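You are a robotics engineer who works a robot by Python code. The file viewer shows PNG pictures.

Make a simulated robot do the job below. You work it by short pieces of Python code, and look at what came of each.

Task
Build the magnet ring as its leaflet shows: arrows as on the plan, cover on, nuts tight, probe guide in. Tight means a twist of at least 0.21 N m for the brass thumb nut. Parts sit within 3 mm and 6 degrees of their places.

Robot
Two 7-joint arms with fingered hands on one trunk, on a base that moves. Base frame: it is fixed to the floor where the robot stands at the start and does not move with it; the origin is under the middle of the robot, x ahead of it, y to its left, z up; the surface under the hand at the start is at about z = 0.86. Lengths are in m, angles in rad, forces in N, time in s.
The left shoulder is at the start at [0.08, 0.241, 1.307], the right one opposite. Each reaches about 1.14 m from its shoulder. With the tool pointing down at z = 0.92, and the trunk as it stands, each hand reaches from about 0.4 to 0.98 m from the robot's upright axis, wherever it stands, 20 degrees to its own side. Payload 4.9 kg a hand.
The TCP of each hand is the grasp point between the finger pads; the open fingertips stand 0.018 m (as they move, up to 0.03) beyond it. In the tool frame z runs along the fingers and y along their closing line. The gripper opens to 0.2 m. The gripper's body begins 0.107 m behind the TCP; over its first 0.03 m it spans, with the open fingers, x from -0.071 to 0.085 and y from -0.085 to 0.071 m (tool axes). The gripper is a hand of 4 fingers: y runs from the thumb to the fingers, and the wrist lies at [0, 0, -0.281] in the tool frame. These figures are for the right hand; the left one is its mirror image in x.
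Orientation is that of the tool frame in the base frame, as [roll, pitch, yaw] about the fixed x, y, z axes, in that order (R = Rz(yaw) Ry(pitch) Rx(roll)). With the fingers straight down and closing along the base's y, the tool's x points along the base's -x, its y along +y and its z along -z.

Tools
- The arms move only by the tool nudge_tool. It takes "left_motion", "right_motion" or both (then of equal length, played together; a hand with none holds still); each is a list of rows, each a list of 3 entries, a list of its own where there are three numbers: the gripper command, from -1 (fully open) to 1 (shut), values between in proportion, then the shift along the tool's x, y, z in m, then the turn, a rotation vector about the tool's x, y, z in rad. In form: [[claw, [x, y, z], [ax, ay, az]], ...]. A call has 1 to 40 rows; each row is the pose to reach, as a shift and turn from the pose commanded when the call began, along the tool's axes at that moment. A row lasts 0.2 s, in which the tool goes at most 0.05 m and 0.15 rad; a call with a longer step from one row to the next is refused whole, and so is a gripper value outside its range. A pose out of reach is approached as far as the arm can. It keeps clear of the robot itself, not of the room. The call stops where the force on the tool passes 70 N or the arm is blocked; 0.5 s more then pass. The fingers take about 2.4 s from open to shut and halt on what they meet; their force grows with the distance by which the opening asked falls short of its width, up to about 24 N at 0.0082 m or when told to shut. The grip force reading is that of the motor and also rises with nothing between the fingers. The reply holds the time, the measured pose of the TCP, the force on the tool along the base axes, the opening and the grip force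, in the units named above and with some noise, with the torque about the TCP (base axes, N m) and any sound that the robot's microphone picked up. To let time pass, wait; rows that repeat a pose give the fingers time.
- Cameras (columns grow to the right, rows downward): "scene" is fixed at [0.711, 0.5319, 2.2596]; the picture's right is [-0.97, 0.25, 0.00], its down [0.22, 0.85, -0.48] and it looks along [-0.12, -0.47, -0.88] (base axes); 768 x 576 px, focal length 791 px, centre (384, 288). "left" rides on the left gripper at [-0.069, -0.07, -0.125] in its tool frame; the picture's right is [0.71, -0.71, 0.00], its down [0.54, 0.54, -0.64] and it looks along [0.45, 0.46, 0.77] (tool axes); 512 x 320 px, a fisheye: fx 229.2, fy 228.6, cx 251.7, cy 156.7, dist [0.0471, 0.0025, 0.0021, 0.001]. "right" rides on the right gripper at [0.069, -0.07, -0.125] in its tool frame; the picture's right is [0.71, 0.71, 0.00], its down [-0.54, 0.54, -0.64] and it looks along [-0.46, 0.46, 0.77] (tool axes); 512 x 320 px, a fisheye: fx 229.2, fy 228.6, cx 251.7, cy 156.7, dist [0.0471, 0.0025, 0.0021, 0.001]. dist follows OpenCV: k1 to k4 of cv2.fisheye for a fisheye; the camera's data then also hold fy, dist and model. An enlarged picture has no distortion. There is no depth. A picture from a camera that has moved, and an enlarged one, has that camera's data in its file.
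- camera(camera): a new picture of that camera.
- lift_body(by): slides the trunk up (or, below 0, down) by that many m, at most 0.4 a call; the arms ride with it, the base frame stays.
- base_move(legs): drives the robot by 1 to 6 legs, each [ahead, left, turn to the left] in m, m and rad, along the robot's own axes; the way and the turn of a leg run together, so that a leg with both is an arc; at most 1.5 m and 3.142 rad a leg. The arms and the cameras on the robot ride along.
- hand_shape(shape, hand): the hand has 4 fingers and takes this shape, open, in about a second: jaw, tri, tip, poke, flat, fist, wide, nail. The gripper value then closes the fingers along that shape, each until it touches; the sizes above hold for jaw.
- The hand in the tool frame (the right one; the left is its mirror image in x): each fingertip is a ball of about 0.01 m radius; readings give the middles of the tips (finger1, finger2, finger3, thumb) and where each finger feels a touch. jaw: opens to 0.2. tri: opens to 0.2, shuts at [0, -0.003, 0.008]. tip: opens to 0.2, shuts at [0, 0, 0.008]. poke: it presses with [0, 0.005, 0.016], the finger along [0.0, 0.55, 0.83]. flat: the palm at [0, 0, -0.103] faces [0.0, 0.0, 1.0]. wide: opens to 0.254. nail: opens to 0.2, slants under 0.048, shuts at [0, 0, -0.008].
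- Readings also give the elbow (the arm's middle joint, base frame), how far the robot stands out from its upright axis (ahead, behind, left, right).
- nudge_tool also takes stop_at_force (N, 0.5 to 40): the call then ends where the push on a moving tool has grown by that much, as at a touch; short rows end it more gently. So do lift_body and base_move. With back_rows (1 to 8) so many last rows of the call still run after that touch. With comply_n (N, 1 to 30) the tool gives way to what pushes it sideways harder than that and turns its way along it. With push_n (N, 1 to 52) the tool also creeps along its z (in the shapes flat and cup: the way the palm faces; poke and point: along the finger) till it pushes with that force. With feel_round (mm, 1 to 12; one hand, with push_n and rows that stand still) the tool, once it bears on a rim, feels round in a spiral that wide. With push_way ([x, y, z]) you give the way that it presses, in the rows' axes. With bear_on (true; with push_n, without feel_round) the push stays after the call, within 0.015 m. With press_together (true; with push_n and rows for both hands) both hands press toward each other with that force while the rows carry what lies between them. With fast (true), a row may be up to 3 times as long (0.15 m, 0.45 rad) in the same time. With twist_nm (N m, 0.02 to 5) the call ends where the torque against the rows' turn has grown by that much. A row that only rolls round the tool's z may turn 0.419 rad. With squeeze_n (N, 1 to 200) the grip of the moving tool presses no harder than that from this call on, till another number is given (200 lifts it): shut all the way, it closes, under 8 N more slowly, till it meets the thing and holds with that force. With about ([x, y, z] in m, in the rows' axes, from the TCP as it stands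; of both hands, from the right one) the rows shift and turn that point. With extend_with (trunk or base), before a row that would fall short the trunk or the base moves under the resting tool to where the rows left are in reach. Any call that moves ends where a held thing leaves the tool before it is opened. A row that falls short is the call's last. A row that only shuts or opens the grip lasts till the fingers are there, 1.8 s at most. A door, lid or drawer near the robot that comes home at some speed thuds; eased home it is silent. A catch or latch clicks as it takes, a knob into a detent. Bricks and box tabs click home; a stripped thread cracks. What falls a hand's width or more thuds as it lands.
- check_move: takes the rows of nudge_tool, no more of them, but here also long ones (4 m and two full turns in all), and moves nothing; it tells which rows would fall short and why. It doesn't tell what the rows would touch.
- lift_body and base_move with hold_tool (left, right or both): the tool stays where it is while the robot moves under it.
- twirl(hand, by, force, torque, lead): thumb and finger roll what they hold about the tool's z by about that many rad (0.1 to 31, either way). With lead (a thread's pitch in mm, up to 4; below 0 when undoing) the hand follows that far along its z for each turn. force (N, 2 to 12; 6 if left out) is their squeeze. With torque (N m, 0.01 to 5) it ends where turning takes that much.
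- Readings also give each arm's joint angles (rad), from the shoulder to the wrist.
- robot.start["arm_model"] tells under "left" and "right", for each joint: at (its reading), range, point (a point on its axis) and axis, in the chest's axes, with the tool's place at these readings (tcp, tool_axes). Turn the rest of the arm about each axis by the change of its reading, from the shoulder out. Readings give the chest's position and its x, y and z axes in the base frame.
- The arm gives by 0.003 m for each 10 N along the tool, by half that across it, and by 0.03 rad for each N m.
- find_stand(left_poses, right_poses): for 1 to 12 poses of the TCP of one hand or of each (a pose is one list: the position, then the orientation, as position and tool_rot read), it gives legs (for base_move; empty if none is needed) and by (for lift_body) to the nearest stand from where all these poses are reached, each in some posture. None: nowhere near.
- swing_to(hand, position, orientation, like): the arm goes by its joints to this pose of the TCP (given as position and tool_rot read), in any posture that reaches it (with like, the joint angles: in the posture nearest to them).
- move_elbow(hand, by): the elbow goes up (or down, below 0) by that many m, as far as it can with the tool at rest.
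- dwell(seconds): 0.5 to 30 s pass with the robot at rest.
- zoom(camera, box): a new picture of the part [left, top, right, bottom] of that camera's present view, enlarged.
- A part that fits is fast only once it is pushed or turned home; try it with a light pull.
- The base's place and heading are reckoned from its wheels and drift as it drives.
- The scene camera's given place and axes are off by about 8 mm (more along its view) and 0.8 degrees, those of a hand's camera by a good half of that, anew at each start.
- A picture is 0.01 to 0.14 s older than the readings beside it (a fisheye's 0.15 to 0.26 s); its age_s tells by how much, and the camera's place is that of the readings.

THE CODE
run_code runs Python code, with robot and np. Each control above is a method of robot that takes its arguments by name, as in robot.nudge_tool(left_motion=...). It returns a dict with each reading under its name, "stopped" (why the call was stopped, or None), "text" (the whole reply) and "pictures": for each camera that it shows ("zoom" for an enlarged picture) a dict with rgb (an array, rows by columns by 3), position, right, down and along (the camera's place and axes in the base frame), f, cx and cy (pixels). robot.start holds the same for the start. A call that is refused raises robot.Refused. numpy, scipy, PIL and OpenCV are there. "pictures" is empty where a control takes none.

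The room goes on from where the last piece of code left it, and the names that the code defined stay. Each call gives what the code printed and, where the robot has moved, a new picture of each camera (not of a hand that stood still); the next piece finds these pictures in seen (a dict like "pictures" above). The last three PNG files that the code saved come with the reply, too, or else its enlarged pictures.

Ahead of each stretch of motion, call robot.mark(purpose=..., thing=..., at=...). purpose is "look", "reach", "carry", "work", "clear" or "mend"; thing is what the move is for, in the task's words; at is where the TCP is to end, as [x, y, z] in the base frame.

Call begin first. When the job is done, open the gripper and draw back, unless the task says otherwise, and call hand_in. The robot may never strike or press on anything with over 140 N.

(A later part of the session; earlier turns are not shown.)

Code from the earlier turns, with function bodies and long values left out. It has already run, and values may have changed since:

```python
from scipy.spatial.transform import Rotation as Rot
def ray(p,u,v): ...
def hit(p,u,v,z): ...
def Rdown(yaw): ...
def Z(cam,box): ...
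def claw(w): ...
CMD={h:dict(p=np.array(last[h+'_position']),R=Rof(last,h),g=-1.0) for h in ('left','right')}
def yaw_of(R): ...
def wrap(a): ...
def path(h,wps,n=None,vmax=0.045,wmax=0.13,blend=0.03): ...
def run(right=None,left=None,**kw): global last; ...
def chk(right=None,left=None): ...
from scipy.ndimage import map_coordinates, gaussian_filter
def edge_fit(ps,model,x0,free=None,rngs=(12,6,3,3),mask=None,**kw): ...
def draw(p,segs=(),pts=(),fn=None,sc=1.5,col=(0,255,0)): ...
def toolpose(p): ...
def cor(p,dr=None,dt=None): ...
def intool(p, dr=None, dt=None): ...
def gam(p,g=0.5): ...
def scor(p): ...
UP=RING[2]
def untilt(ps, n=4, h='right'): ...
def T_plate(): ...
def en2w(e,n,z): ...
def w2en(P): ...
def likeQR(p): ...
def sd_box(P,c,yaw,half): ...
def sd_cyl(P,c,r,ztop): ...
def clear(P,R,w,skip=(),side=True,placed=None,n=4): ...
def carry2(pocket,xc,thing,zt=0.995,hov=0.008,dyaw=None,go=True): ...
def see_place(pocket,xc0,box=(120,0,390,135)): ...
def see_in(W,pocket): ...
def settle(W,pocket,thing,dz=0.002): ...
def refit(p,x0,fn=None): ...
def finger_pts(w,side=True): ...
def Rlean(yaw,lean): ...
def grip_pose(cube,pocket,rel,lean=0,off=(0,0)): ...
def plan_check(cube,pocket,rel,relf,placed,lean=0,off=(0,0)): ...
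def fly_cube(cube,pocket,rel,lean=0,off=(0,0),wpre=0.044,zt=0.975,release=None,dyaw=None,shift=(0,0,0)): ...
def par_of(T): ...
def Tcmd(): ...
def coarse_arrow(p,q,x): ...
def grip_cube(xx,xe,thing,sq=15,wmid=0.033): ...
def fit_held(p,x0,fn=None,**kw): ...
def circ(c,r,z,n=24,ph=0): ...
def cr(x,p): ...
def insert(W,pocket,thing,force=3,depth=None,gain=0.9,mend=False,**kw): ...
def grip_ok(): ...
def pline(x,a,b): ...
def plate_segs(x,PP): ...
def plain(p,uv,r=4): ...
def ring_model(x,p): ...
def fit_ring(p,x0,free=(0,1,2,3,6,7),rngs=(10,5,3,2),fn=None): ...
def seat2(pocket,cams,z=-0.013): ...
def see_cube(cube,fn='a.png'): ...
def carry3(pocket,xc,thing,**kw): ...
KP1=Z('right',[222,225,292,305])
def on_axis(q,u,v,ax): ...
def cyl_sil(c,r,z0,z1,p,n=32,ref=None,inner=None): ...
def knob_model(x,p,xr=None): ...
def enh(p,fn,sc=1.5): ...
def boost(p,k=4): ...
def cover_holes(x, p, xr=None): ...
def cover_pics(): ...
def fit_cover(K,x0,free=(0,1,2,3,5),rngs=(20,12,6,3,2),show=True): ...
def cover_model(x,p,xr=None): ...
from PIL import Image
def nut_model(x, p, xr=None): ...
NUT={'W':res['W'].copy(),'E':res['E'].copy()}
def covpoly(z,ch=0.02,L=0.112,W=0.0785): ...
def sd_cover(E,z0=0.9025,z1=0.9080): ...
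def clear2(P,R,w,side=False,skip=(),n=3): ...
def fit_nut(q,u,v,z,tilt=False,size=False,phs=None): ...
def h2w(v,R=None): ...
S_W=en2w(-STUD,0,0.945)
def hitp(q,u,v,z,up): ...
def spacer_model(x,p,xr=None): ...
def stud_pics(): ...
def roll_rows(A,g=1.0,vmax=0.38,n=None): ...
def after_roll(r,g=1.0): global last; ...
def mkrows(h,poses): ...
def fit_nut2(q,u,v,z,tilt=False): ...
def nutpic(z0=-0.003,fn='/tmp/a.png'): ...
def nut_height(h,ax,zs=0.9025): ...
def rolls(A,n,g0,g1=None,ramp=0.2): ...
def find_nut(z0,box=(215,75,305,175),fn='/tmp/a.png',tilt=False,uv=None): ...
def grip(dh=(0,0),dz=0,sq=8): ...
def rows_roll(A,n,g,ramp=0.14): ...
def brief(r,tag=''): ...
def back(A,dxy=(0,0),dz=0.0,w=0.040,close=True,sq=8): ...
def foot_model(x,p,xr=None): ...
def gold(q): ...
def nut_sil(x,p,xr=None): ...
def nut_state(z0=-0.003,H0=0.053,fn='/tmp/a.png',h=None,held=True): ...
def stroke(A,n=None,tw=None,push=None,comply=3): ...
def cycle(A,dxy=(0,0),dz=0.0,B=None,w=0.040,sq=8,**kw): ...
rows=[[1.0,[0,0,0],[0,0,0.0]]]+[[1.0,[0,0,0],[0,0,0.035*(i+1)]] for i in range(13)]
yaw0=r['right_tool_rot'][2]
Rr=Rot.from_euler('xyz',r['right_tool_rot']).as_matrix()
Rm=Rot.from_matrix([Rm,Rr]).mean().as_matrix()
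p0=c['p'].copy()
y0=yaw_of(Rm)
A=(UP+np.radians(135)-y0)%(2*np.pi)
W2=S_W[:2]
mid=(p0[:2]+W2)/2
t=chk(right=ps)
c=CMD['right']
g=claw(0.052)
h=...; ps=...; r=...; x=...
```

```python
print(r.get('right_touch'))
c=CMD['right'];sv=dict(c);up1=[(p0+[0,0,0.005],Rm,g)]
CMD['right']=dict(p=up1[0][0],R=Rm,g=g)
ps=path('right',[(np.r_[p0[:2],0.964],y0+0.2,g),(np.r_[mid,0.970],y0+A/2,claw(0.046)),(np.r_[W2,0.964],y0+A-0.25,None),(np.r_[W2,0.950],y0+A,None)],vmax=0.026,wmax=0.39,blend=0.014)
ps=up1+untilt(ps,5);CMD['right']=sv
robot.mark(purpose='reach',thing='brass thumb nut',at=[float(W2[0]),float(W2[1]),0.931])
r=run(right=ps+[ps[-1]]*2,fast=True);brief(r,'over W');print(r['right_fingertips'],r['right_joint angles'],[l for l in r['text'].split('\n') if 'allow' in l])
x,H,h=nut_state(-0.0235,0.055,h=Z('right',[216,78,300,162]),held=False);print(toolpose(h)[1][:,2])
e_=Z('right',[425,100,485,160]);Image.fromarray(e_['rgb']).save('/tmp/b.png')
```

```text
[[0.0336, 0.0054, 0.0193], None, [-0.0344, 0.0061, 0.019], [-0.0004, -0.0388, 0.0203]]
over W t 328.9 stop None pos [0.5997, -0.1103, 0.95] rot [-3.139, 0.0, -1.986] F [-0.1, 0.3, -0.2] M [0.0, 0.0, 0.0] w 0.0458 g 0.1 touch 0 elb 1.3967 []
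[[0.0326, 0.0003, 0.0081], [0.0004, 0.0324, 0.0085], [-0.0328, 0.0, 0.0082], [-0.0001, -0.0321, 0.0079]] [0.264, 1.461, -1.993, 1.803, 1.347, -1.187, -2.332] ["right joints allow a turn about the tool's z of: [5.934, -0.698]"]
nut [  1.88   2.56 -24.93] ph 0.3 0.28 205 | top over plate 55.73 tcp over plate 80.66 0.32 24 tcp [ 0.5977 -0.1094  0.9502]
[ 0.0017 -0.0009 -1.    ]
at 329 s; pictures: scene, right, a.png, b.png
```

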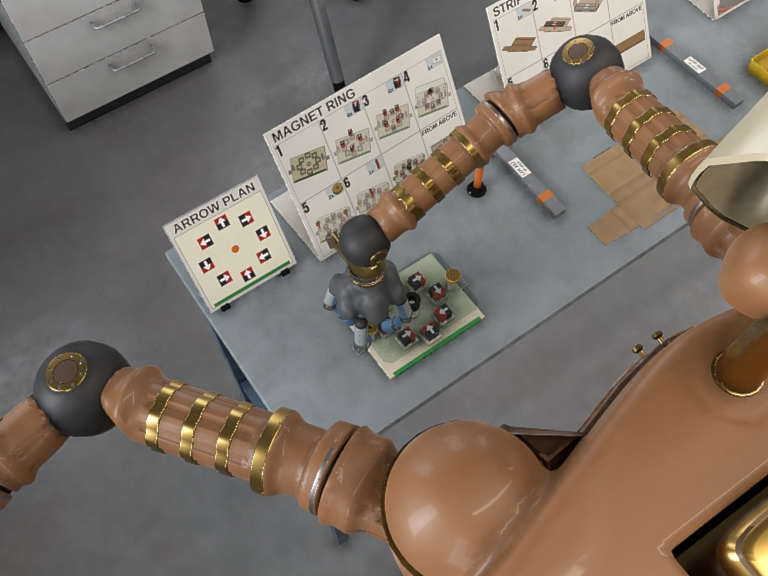

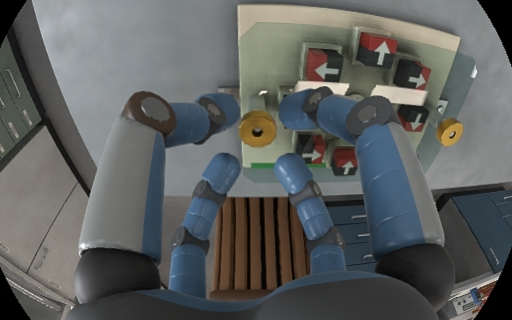

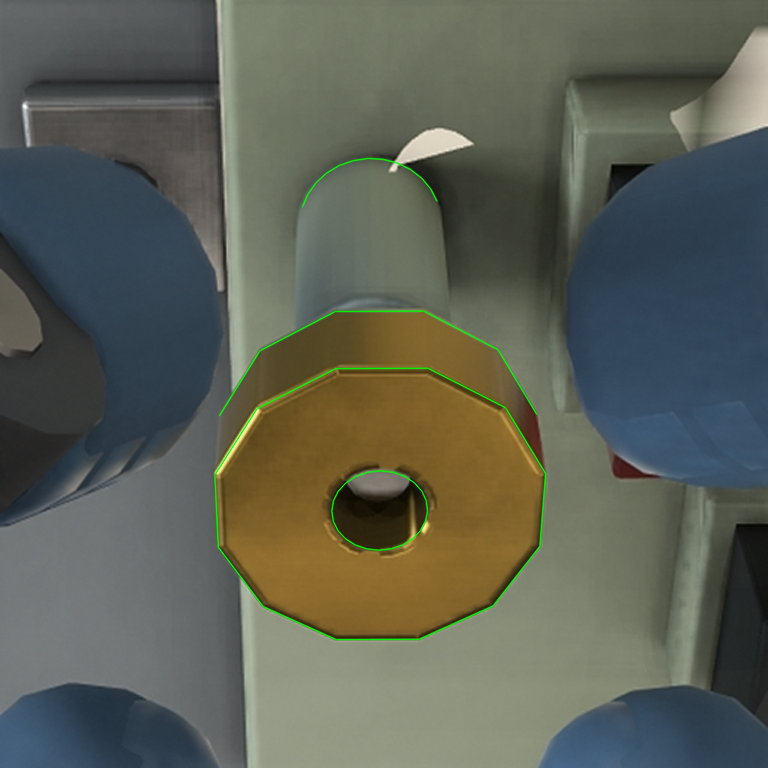

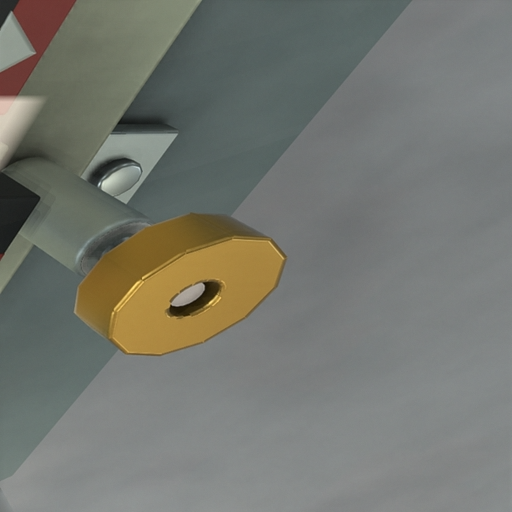

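```python
c=CMD['right'];p0=c['p'].copy();d=h2w([0.0016,0.0022]);R0=c['R'];p1=p0+d-[0,0,0.0222]
ps=[(p0+d*s-[0,0,dz],R0,claw(0.044)) for s,dz in ((0.6,0.004),(1,0.012),(1,0.019),(1,0.0222))]+[(p1,R0,claw(0.034)),(p1,R0,1.0),(p1,R0,1.0)]
r=run(right=ps,squeeze_n=8);brief(r,'grip');print(r.get('right_touch'))
x,H,h=nut_state(-0.0025,0.0555,fn='/tmp/a.png')
if all(r.get('right_touch') or [None]) and np.hypot(*x[:2])<0.0015 and np.hypot(*r['right_force'][:2])<5:
    robot.mark(purpose='work',thing='brass thumb nut',at=[float(W2[0]),float(W2[1]),0.927])
    y0=yaw_of(R0);r=run(right=[(p1,Rdown(y0-r_[2][2]),1.0) for r_ in rows_roll(5.6,16,1.0)]);brief(r,'stroke')
    x,H,h=nut_state(-0.0035,0.0545,fn='/tmp/b.png')
```

```text
grip t 331.7 stop None pos [0.5981, -0.108, 0.9273] rot [-3.139, 0.0, -1.988] F [0.9, -0.1, -0.8] M [0.0, -0.01, -0.01] w 0.0322 g 7.9 touch 4 elb 1.3815 []
[[0.0151, -0.0011, 0.0063], [-0.0006, 0.0138, 0.0058], [-0.0156, -0.0014, 0.0067], [0.0007, -0.0164, 0.0069]]
nut [ 0.03 -0.44 -1.61] ph 0.5 0.14 72 | top over plate 55.62 tcp over plate 57.23 0.11 24 tcp [ 0.595  -0.1063  0.9278]
stroke t 335.4 stop None pos [0.5981, -0.1084, 0.9265] rot [-3.138, 0.004, -1.311] F [0.0, -0.9, 0.2] M [0.0, 0.02, 0.06] w 0.0326 g 8.2 touch 4 elb 1.114 []
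nut [-0.38  0.42 -2.36] ph 10.6 0.25 72 | top over plate 55.04 tcp over plate 57.4 0.28 24 tcp [ 0.5966 -0.107   0.9262]
at 335 s; pictures: scene, right, a.png, b.png
```

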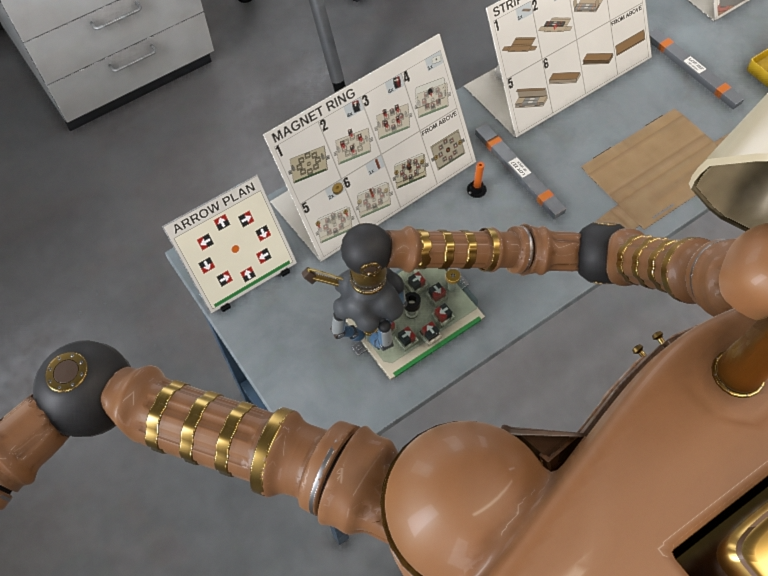

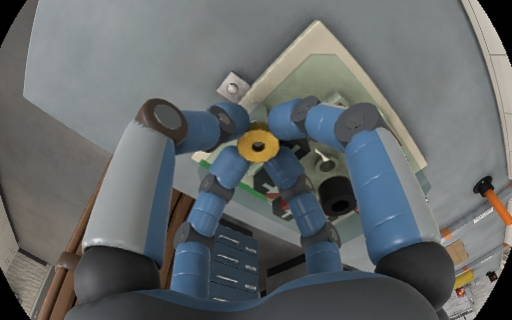

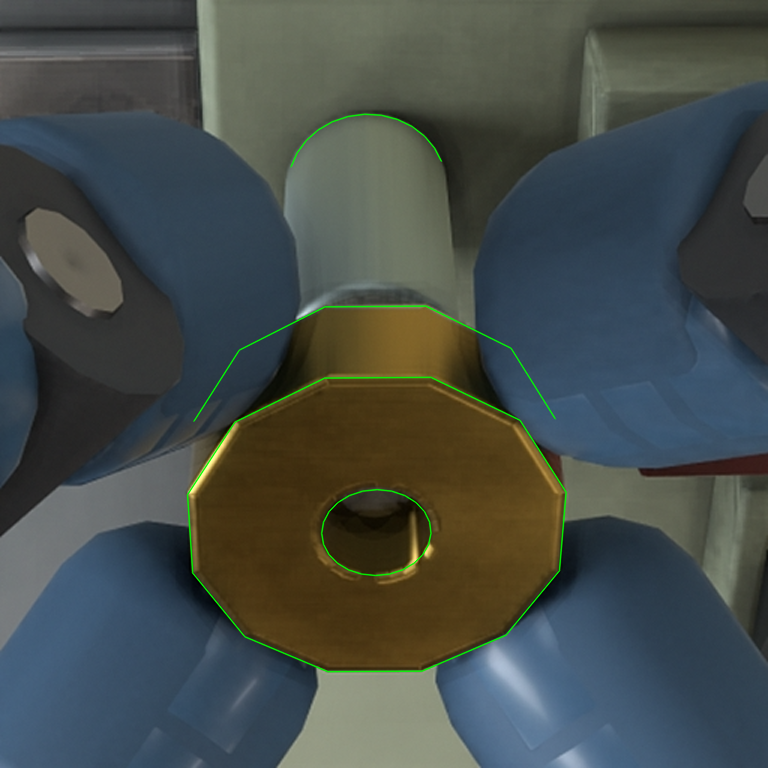

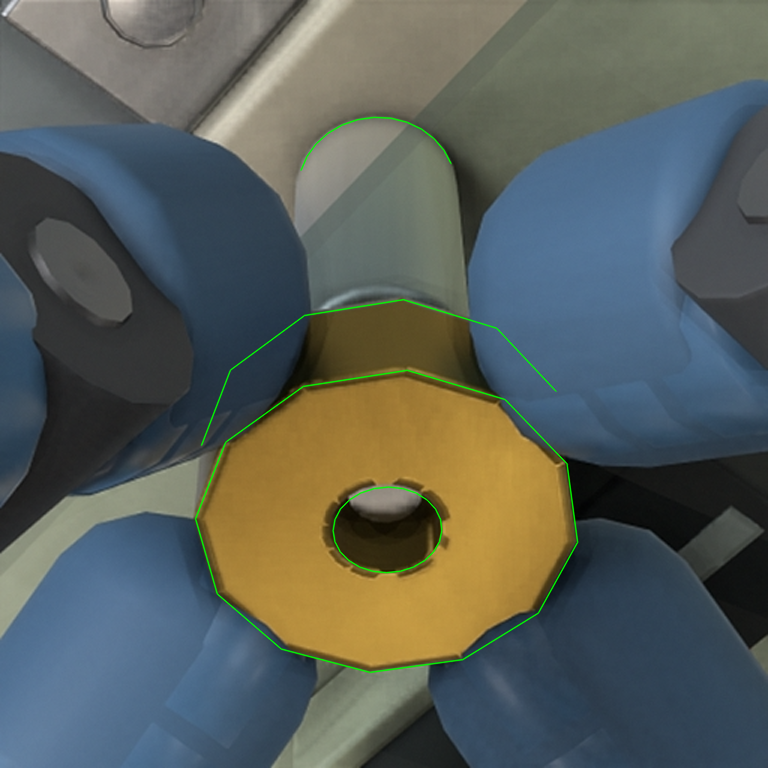

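```python
r=cycle(5.6,(0.0,0.0),dz=0.0,w=0.043);brief(r,'cycle')
x,H,h=nut_state(-0.0035,0.0535,fn='/tmp/a.png')
if abs(r['right_moment'][2])<0.12 and np.linalg.norm(r['right_force'])<6 and H>0.0528:
    r=cycle(5.6,(0.0,0.0),dz=-0.0003,w=0.043);brief(r,'cycle')
    x,H,h=nut_state(-0.0045,0.0525,fn='/tmp/b.png')
```

```text
cycle t 345.0 stop None pos [0.5973, -0.1082, 0.9272] rot [-3.139, 0.001, -1.306] F [4.9, -1.0, -0.3] M [-0.02, -0.04, 0.01] w 0.0271 g 8.1 touch 4 elb 1.1148 []
nut [ 0.19  0.45 -2.82] ph 27.2 0.2 72 | top over plate 53.75 tcp over plate 56.57 0.54 24 tcp [ 0.5978 -0.1073  0.9264]
cycle t 356.0 stop None pos [0.5972, -0.1069, 0.9282] rot [-3.137, -0.005, -1.31] F [1.2, -0.8, 0.9] M [0.02, 0.01, 0.02] w 0.0296 g 5.3 touch 4 elb 1.1159 []
nut [ 0.25  0.77 -4.98] ph 15.3 0.06 54 | top over plate 53.63 tcp over plate 58.61 0.36 24 tcp [ 0.5962 -0.1072  0.9275]
at 356 s; pictures: scene, a.png, b.png
```

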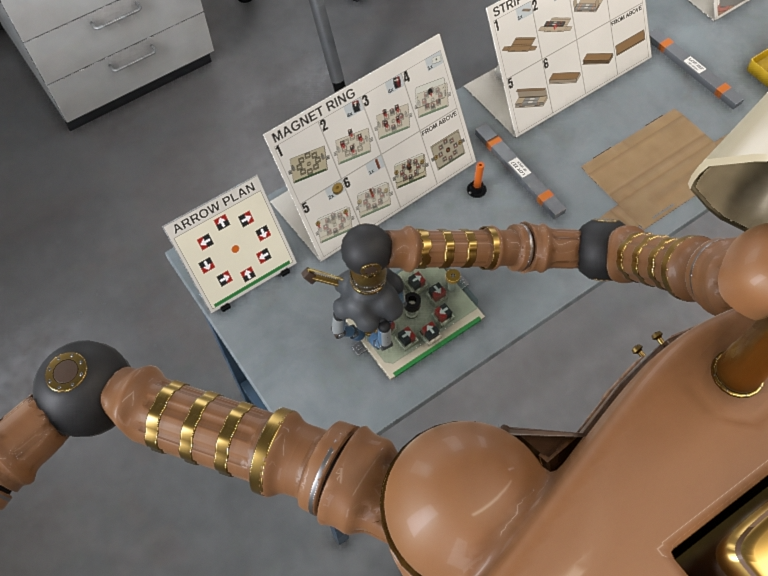

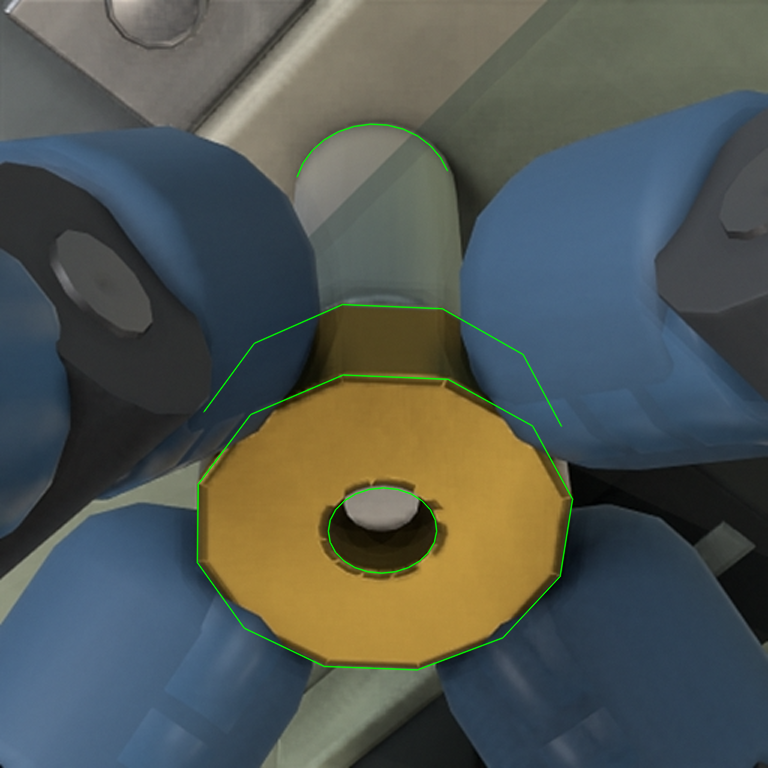

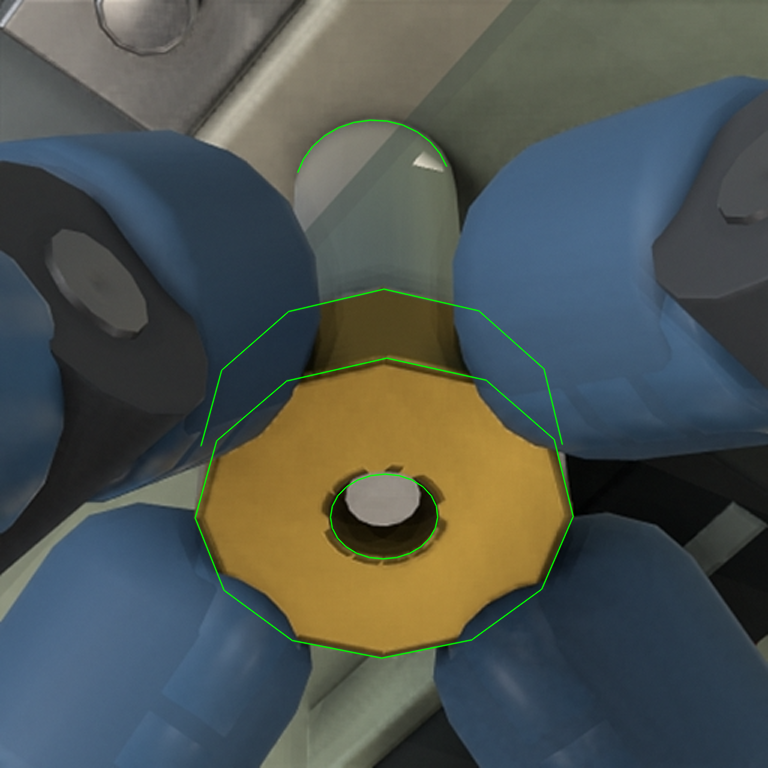

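```python
r=back(5.0,(0.0,0.0),dz=-0.0010,w=0.043);brief(r,'back');print(r.get('right_touch'))
x,H,h=nut_state(-0.004,0.0525,fn='/tmp/a.png')
if all(r.get('right_touch') or [None]) and np.hypot(*x[:2])<0.002:
    c=dict(CMD['right']);yawA=r['right_tool_rot'][2]
    a_=np.cumsum([0.12,0.28,0.38,0.38,0.38,0.36,0.3,0.25]+[0.18]*12)
    r=robot.nudge_tool(right_motion=[[1.0,[0,0,0],[0,0,float(v)]] for v in a_],twist_nm=0.13);brief(r,'seat');print('turned',(yawA-r['right_tool_rot'][2])%(2*np.pi),[l for l in r['text'].split('\n') if 'allow' in l])
    after_roll(r);CMD['right']['p']=c['p']
    x,H,h=nut_state(-0.005,0.052,fn='/tmp/b.png')
```

```text
back t 361.4 stop None pos [0.5986, -0.107, 0.9253] rot [-3.142, 0.0, -2.588] F [-0.6, -0.1, 0.2] M [-0.01, 0.0, 0.02] w 0.0392 g 8.4 touch 4 elb 1.3683 []
[[0.0148, -0.0006, 0.0051], [-0.0001, 0.0141, 0.0043], [-0.0151, -0.0015, 0.0055], [-0.0002, -0.0157, 0.0063]]
nut [-0.19 -0.58 -3.  ] ph 28.1 0.22 74 | top over plate 51.91 tcp over plate 54.91 0.32 24 tcp [ 0.5965 -0.1041  0.9263]
seat t 365.8 stop None pos [0.5984, -0.108, 0.9255] rot [-3.138, 0.001, -0.918] F [1.3, -3.1, 0.2] M [0.0, 0.02, 0.15] w 0.0368 g 8.1 touch 4 elb 1.1379 []
turned 4.613185307179586 ["right joints allow a turn about the tool's z of: [0.698, -5.934]"]
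nut [-0.52  0.26 -4.35] ph 1.0 0.23 72 | top over plate 51.9 tcp over plate 56.25 0.44 24 tcp [ 0.5976 -0.1081  0.9267]
at 366 s; pictures: scene, right, a.png, b.png
```

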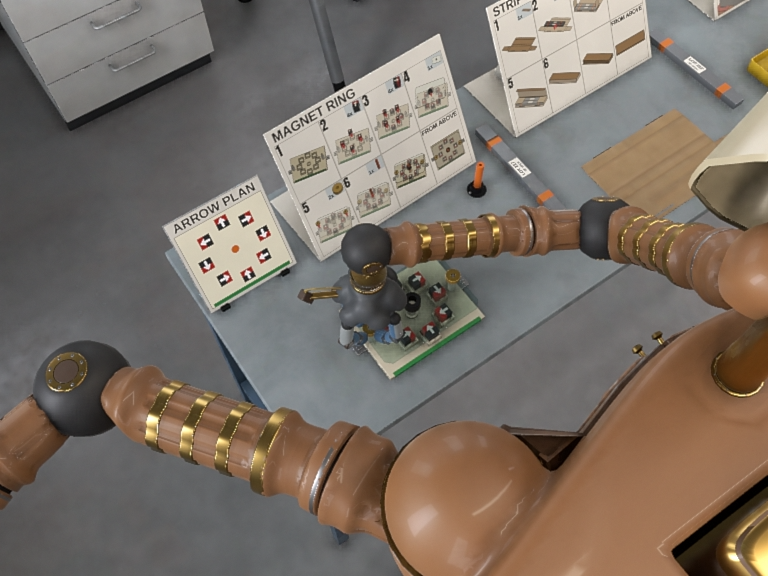

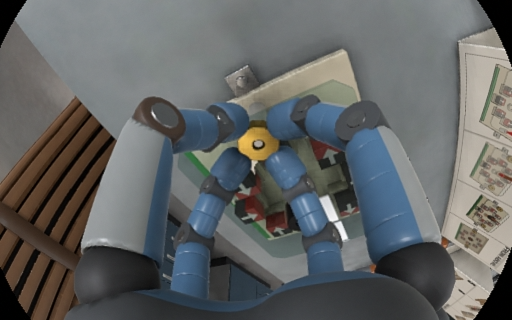

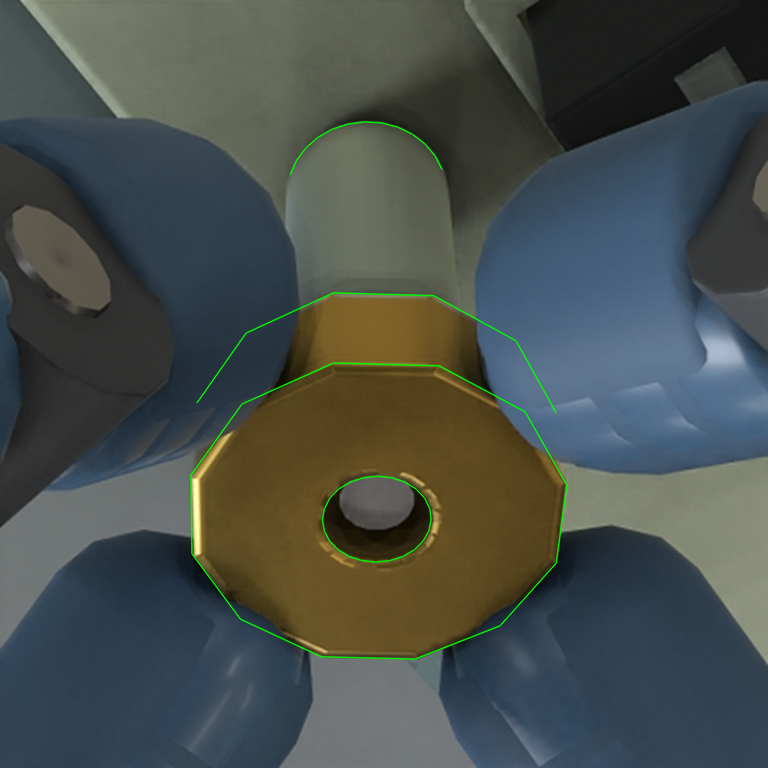

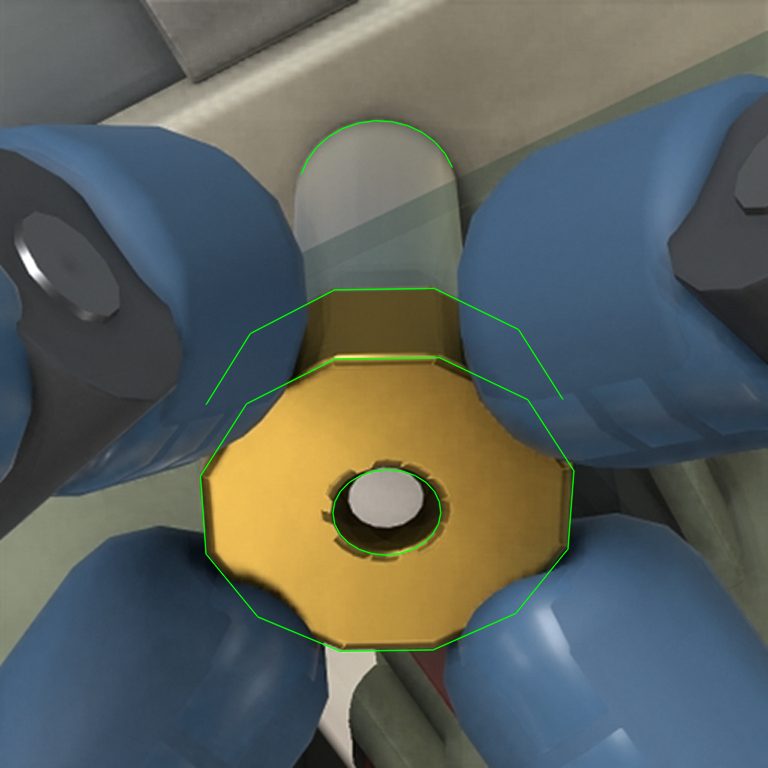

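```python
c=dict(CMD['right']);xa=x.copy()
rows=[[1.0,[0,0,0],[0,0,0.0]]]+[[1.0,[0,0,0],[0,0,0.035*(i+1)]] for i in range(17)]
yaw0=r['right_tool_rot'][2]
r=robot.nudge_tool(right_motion=rows,squeeze_n=17,twist_nm=0.18);brief(r,'tighten');print(yaw0-r['right_tool_rot'][2]);print(r['right_touch'],r['right_fingertips'])
after_roll(r);CMD['right']['p']=c['p']
x,H,h=nut_state(-0.004,0.052)
```

```text
tighten t 369.7 stop stopped in row 12 (right hand): the torque grew by the amount asked; the commanded pose is now the measured one pos [0.5995, -0.1072, 0.9261] rot [-3.139, 0.003, -1.231] F [-1.2, -0.6, 0.0] M [0.04, -0.01, 0.3] w 0.0364 g 17.4 touch 4 elb 1.1237 []
0.31300000000000006
[[0.0138, 0.0008, 0.004], [-0.0008, 0.0143, 0.0045], [-0.0141, -0.0015, 0.0045], [0.001, -0.0152, 0.0053]] [[0.0206, -0.0005, 0.0038], [0.0, 0.0199, 0.0044], [-0.0202, -0.0003, 0.0035], [-0.0005, -0.0224, 0.0053]]
nut [ 0.42  0.66 -4.24] ph 2.3 0.14 70 | top over plate 51.86 tcp over plate 56.1 0.22 24 tcp [ 0.5966 -0.1074  0.9263]
at 370 s; pictures: scene, right, a.png
```

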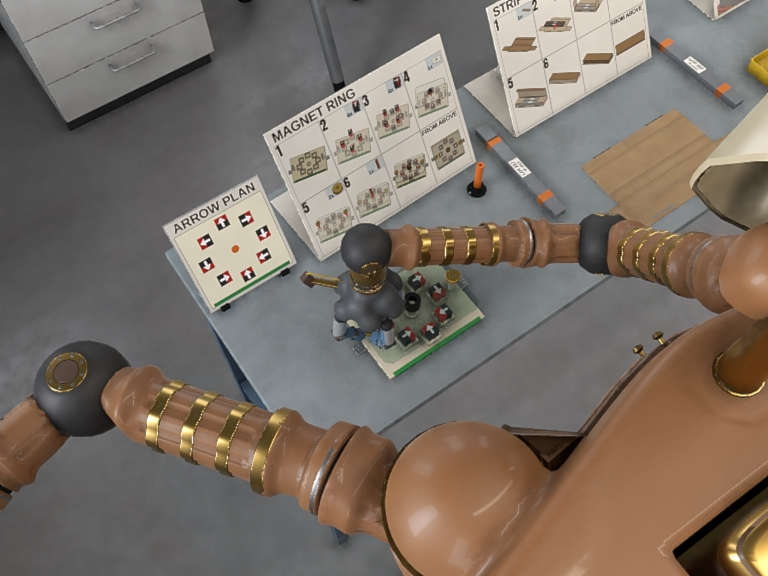

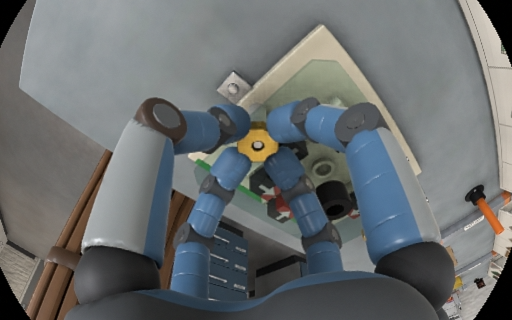

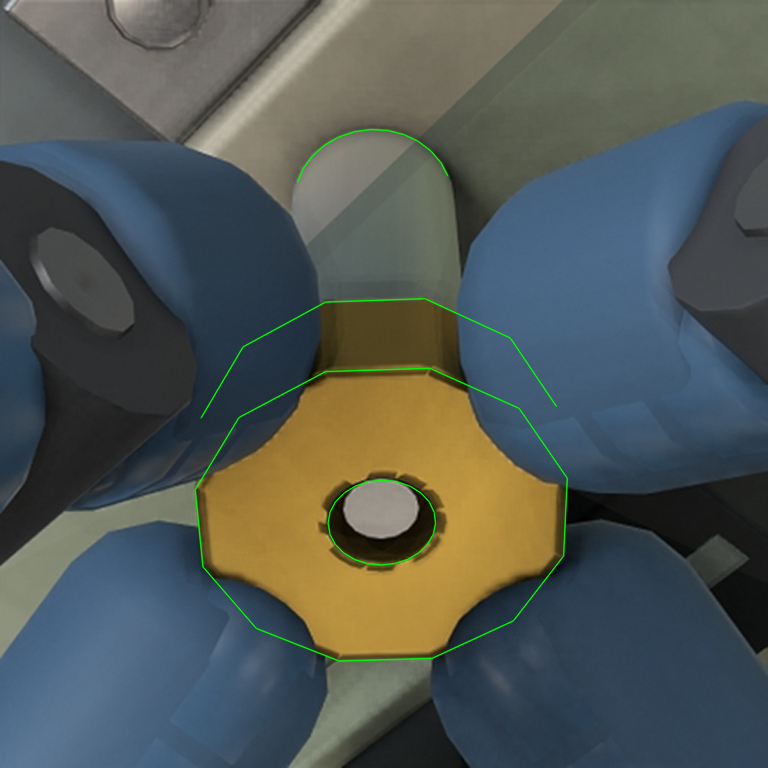

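```python
sp=Z('scene',[455,155,501,201]);hp=Z('right',[452,178,512,238])
Image.fromarray(sp['rgb']).save('/tmp/a.png');Image.fromarray(hp['rgb']).resize((768,768),Image.BICUBIC).save('/tmp/b.png')
print(KP1['rgb'].shape,KP1['position']);Image.fromarray(KP1['rgb']).resize((768,768),Image.BICUBIC).save('/tmp/c.png')
```

```text
(512, 512, 3) [ 0.0588 -0.1946  1.0214]
at 370 s; pictures: a.png, b.png, c.png
```

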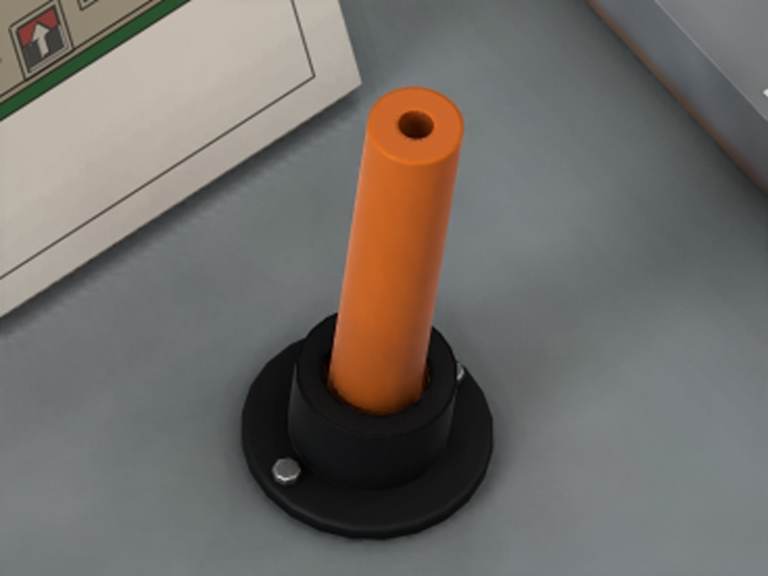

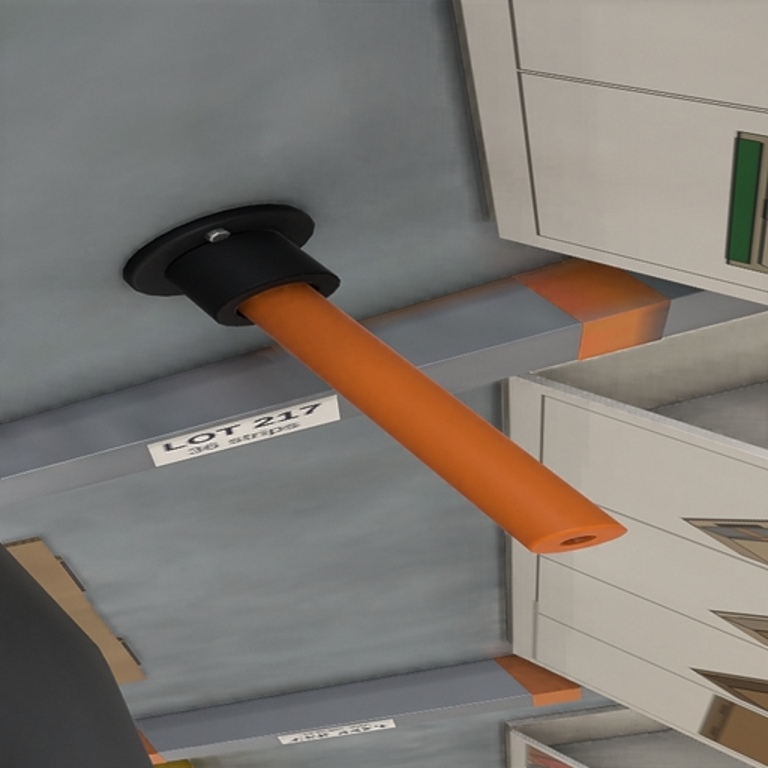

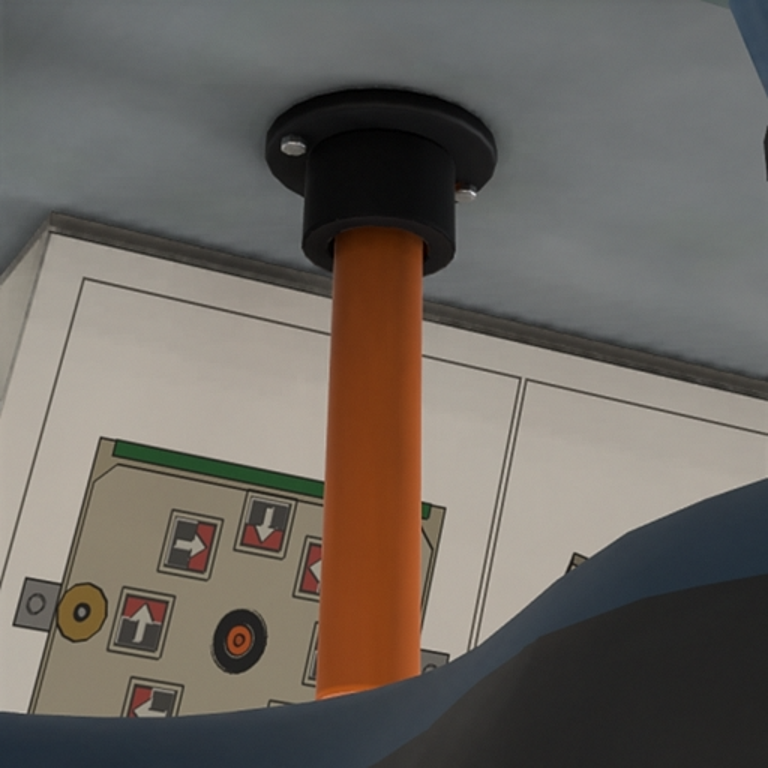

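```python
qs=scor(sp);qh=cor(hp)
def tri2(obs):
    A=np.zeros((3,3));b=np.zeros(3)
    for q,u,v in obs:
        d=ray(q,u,v);d=d/np.linalg.norm(d);M=np.eye(3)-np.outer(d,d);A+=M;b+=M@q['position']
    P=np.linalg.solve(A,b);return P,[np.linalg.norm(np.cross(ray(q,u,v)/np.linalg.norm(ray(q,u,v)),P-q['position'])) for q,u,v in obs]
PT,e=tri2([(qs,416,125),(qh,578/1.5,540/1.5)]);print('top',PT,w2en(PT),e)
PM,e=tri2([(qs,376,372),(qh,279/1.5,297/1.5)]);print('mouth',PM,w2en(PM),e)
PB,e=tri2([(qs,368,430),(qh,219/1.5,253/1.5)]);print('base top',PB,w2en(PB),e)
print('dia',97/qs['f']*((PT-qs['position'])@qs['along']),'stand bore',111/qs['f']*((PM-qs['position'])@qs['along']))
```

```text
top [ 0.2931 -0.4049  0.9506] [0.2942 0.1637 0.9506] [np.float64(0.000480679344106023), np.float64(0.00048067934410613055)]
mouth [ 0.2933 -0.4055  0.8812] [0.2943 0.1643 0.8812] [np.float64(0.00011806443780799369), np.float64(0.00011806443780792547)]
base top [ 0.2932 -0.4048  0.8648] [0.2941 0.1636 0.8648] [np.float64(0.00029900771640188877), np.float64(0.00029900771640200776)]
dia 0.01609227457298364 stand bore 0.0191001715931797
at 370 s; pictures: none, as the robot has not moved
```

```python
t_,Rm=toolpose(h);Rr=Rot.from_euler('xyz',r['right_tool_rot']).as_matrix();Rm=Rot.from_matrix([Rm,Rr]).mean().as_matrix()
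CMD['right']=dict(p=np.array([0.5980,-0.1075,0.9262]),R=Rm,g=1.0);c=CMD['right'];p0=c['p'].copy();y0=yaw_of(Rm);g=claw(0.052)
NUT['W'][2]=0.9225;print(Rm[:,2],np.degrees(wrap(y0-UP)))
robot.mark(purpose='clear',thing='brass thumb nut',at=[float(p0[0]),float(p0[1]),0.965])
r=run(right=[(p0+[0,0,0.001],Rm,g),(p0+[0,0,0.0025],Rm,g),(p0+[0,0,0.0025],Rm,g)]);brief(r,'open');print(r['right_fingertips'],r.get('right_touch'))
if not r.get('right_touch'):
    y1=UP+np.radians(-90);A=(y1-y0)%(2*np.pi);print(A)
    PRB=np.array([0.2932,-0.4050,0.9506])
    ps=path('right',[(np.r_[p0[:2],0.972],y0+0.03,g),(np.r_[PRB[:2],0.996],y0+A,claw(0.038)),(np.r_[PRB[:2],0.976],y0+A,None)],vmax=0.04,wmax=0.14,blend=0.025)
    ps=untilt(ps,5);print(len(ps))
    cl=[clear2(p,R,0.05,n=1)[0] for p,R,g_ in ps];print(cl)
    t=chk(right=ps);print(t)
    if 'every row is in reach' in t and min(c_[0] for c_ in cl[2:])>3:
        robot.mark(purpose='reach',thing='probe guide',at=[float(PRB[0]),float(PRB[1]),0.950])
        r=run(right=ps+[ps[-1]]*3);brief(r,'over probe');print(r['right_fingertips'],r['right_joint angles'])
        h1=Z('right',[212,55,308,151]);Image.fromarray(h1['rgb']).resize((768,768),Image.BICUBIC).save('/tmp/a.png');print(toolpose(h1))
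```

```text
[ 0.002   0.0035 -1.    ] 177.84908893105032
open t 370.8 stop None pos [0.5974, -0.1086, 0.9286] rot [-3.139, 0.002, -1.241] F [-0.4, 0.2, 0.2] M [0.0, -0.01, 0.03] w 0.0509 g 0.0 touch 0 elb 1.1237 []
[[0.0319, -0.0001, 0.0067], [-0.0002, 0.0326, 0.0074], [-0.0322, 0.0004, 0.0072], [0.0, -0.0331, 0.0061]] None
1.6083368068656592
18
[(4.4, 'f1', 'cover'), (11.4, 'f1', 'nutW'), (24.6, 'thumb', 'nutW'), (31.3, 'thumb', 'nutW'), (28.8, 'f2', 'knob'), (27.3, 'f3', 'knob'), (34.1, 'thumb', 'knob'), (44.2, 'thumb', 'knob'), (53.1, 'f3', 'nutE'), (57.9, 'thumb', 'cover'), (64.1, 'thumb', 'cover'), (79.0, 'f2', 'probe'), (47.7, 'f3', 'probe'), (24.7, 'f3', 'probe'), (23.1, 'f3', 'probe'), (21.7, 'f3', 'probe'), (18.2, 'f3', 'probe'), (17.0, 'f3', 'probe')]
every row is in reach
right fingertips at the last pose, as now bent (base frame): [[0.32, -0.392, 0.968], [0.302, -0.433, 0.968], [0.261, -0.415, 0.968], [0.279, -0.372, 0.968]]
over probe t 375.1 stop None pos [0.29, -0.4023, 0.9761] rot [3.141, 0.001, 0.366] F [-0.1, 0.0, 0.9] M [0.01, 0.02, 0.03] w 0.038 g 0.1 touch 0 elb 1.2945 []
[[0.0289, -0.0003, 0.008], [0.0, 0.0283, 0.0072], [-0.0285, -0.0002, 0.0081], [0.0003, -0.0284, 0.0081]] [0.929, 1.19, -1.62, 1.566, 1.189, -1.52, 0.648]
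(array([ 0.2907, -0.4022,  0.9749]), array([[ 0.9336,  0.3583, -0.0013],
       [ 0.3583, -0.9336,  0.0007],
       [-0.001 , -0.0012, -1.    ]]))
at 375 s; pictures: scene, right, a.png
```

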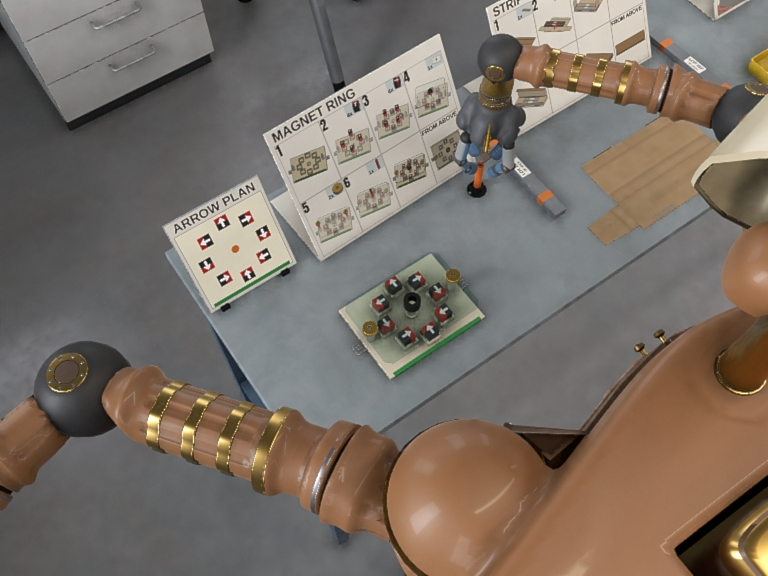

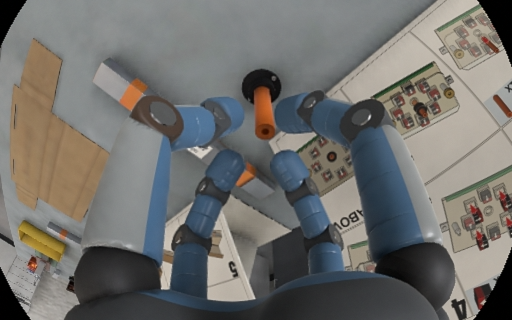

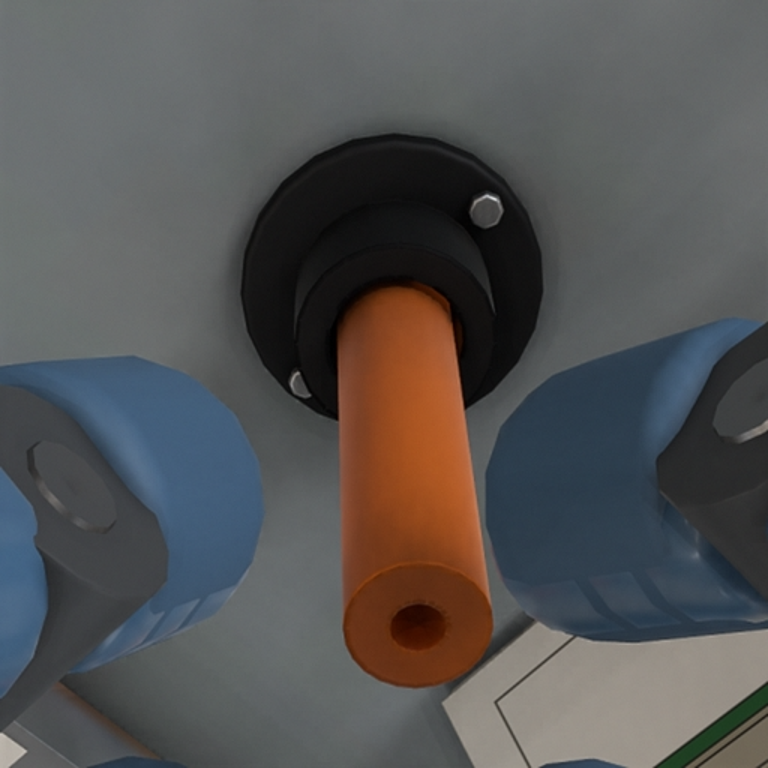

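```python
q=intool(h1)
for z in (-0.023,-0.0243,-0.0255):
    T_=hit(q,418/1.5,626/1.5,z);M_=hit(q,395/1.5,337/1.5,z-0.0694);B_=hit(q,392/1.5,285/1.5,z-0.0858);print(z,T_*1000,M_*1000,B_*1000,'dia',149/1.5/q['f']*((T_-q['position'])@q['along']))
sk=Z('scene',[392,283,432,323]);Image.fromarray(gam(sk['rgb'],0.6) if False else (255*(sk['rgb']/255.)**0.6).astype(np.uint8)).save('/tmp/a.png')
sa=Z('scene',[335,250,490,385]);Image.fromarray(sa['rgb']).save('/tmp/b.png')
```

```text
-0.023 [ -3.7347   5.0464 -23.    ] [ -3.5748   5.2144 -92.4   ] [  -3.8632    5.1081 -108.8   ] dia 0.015497606030587868
-0.0243 [ -3.1737   5.7382 -24.3   ] [ -3.1937   5.6843 -93.7   ] [  -3.5107    5.5441 -110.1   ] dia 0.01563569299316336
-0.0255 [ -2.6558   6.3769 -25.5   ] [ -2.8418   6.118  -94.9   ] [  -3.1852    5.9466 -111.3   ] dia 0.015763157881694585
at 375 s; pictures: a.png, b.png
```

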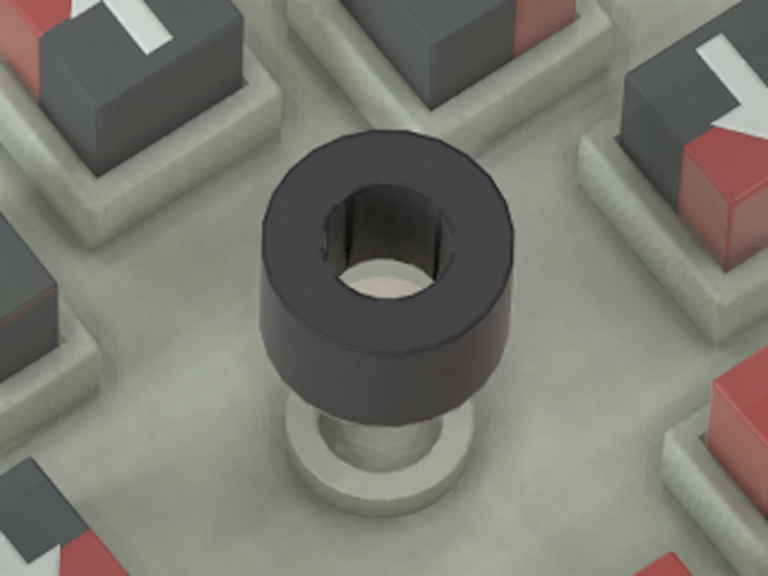

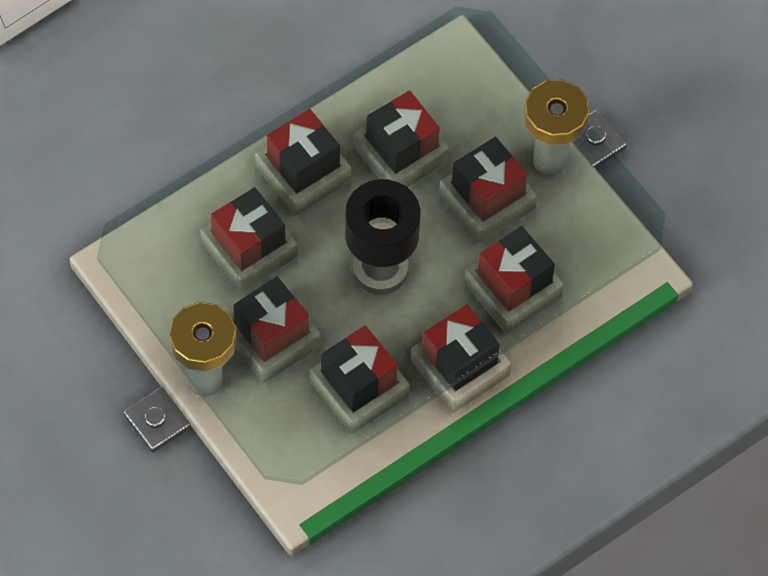

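```python
qs=scor(sk);print('knob',w2en(hit(qs,388,241,0.9295)),'ring',w2en(hit(qs,380,427,0.8761)),'bore',133/qs['f']*np.linalg.norm(en2w(0,0,0.9295)-qs['position']))
c=CMD['right'];p0=c['p'].copy();d=h2w([-0.0029,0.0052]);R0=c['R'];g=claw(0.034)
ps=[(p0+d*s-[0,0,dz],R0,g) for s,dz in ((0.5,0.002),(0.95,0.008),(1,0.016),(1,0.022),(1,0.0235),(1,0.0235),(1,0.0235))]
r=run(right=ps);brief(r,'down');print(r.get('right_touch'),r['right_fingertips'])
h2=Z('right',[212,70,308,166]);Image.fromarray(h2['rgb']).resize((768,768),Image.BICUBIC).save('/tmp/a.png')
def orange(q):
    im=gaussian_filter(q['rgb'].astype(float),(0.8,0.8,0));ch=(im[:,:,0]-im[:,:,2])/(im[:,:,0]+im[:,:,2]+25)
    m=np.clip((ch-0.08)/0.3,0,1)*255;o=dict(q);o['rgb']=np.repeat(m[:,:,None],3,2).astype(np.uint8);return o
def top_model(x,p): return np.r_[circ(x,0.0079,x[2],24),circ(x,0.0029,x[2],12)]
q=intool(h2);x,e,n=edge_fit([q],top_model,np.array([0,0,-0.001]),free=[0,1],rngs=(14,6,3));print(x*1000,e,n);draw(q,top_model(x,q),fn='/tmp/a.png');
```

```text
knob [-0.0006 -0.0007  0.9295] ring [-0.001  -0.0014  0.8761] bore 0.017739469072829063
down t 376.6 stop None pos [0.2944, -0.4073, 0.9517] rot [-3.14, 0.001, 0.366] F [0.0, -0.3, 0.3] M [0.02, -0.01, -0.02] w 0.0346 g 0.0 touch 0 elb 1.2834 []
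None [[0.0263, 0.0004, 0.0077], [-0.0003, 0.0273, 0.0077], [-0.0273, -0.0008, 0.0082], [-0.0005, -0.0267, 0.0084]]
[ 0.0742  0.4282 -1.    ] 0.16520943126375093 72
at 377 s; pictures: scene, right, a.png
```

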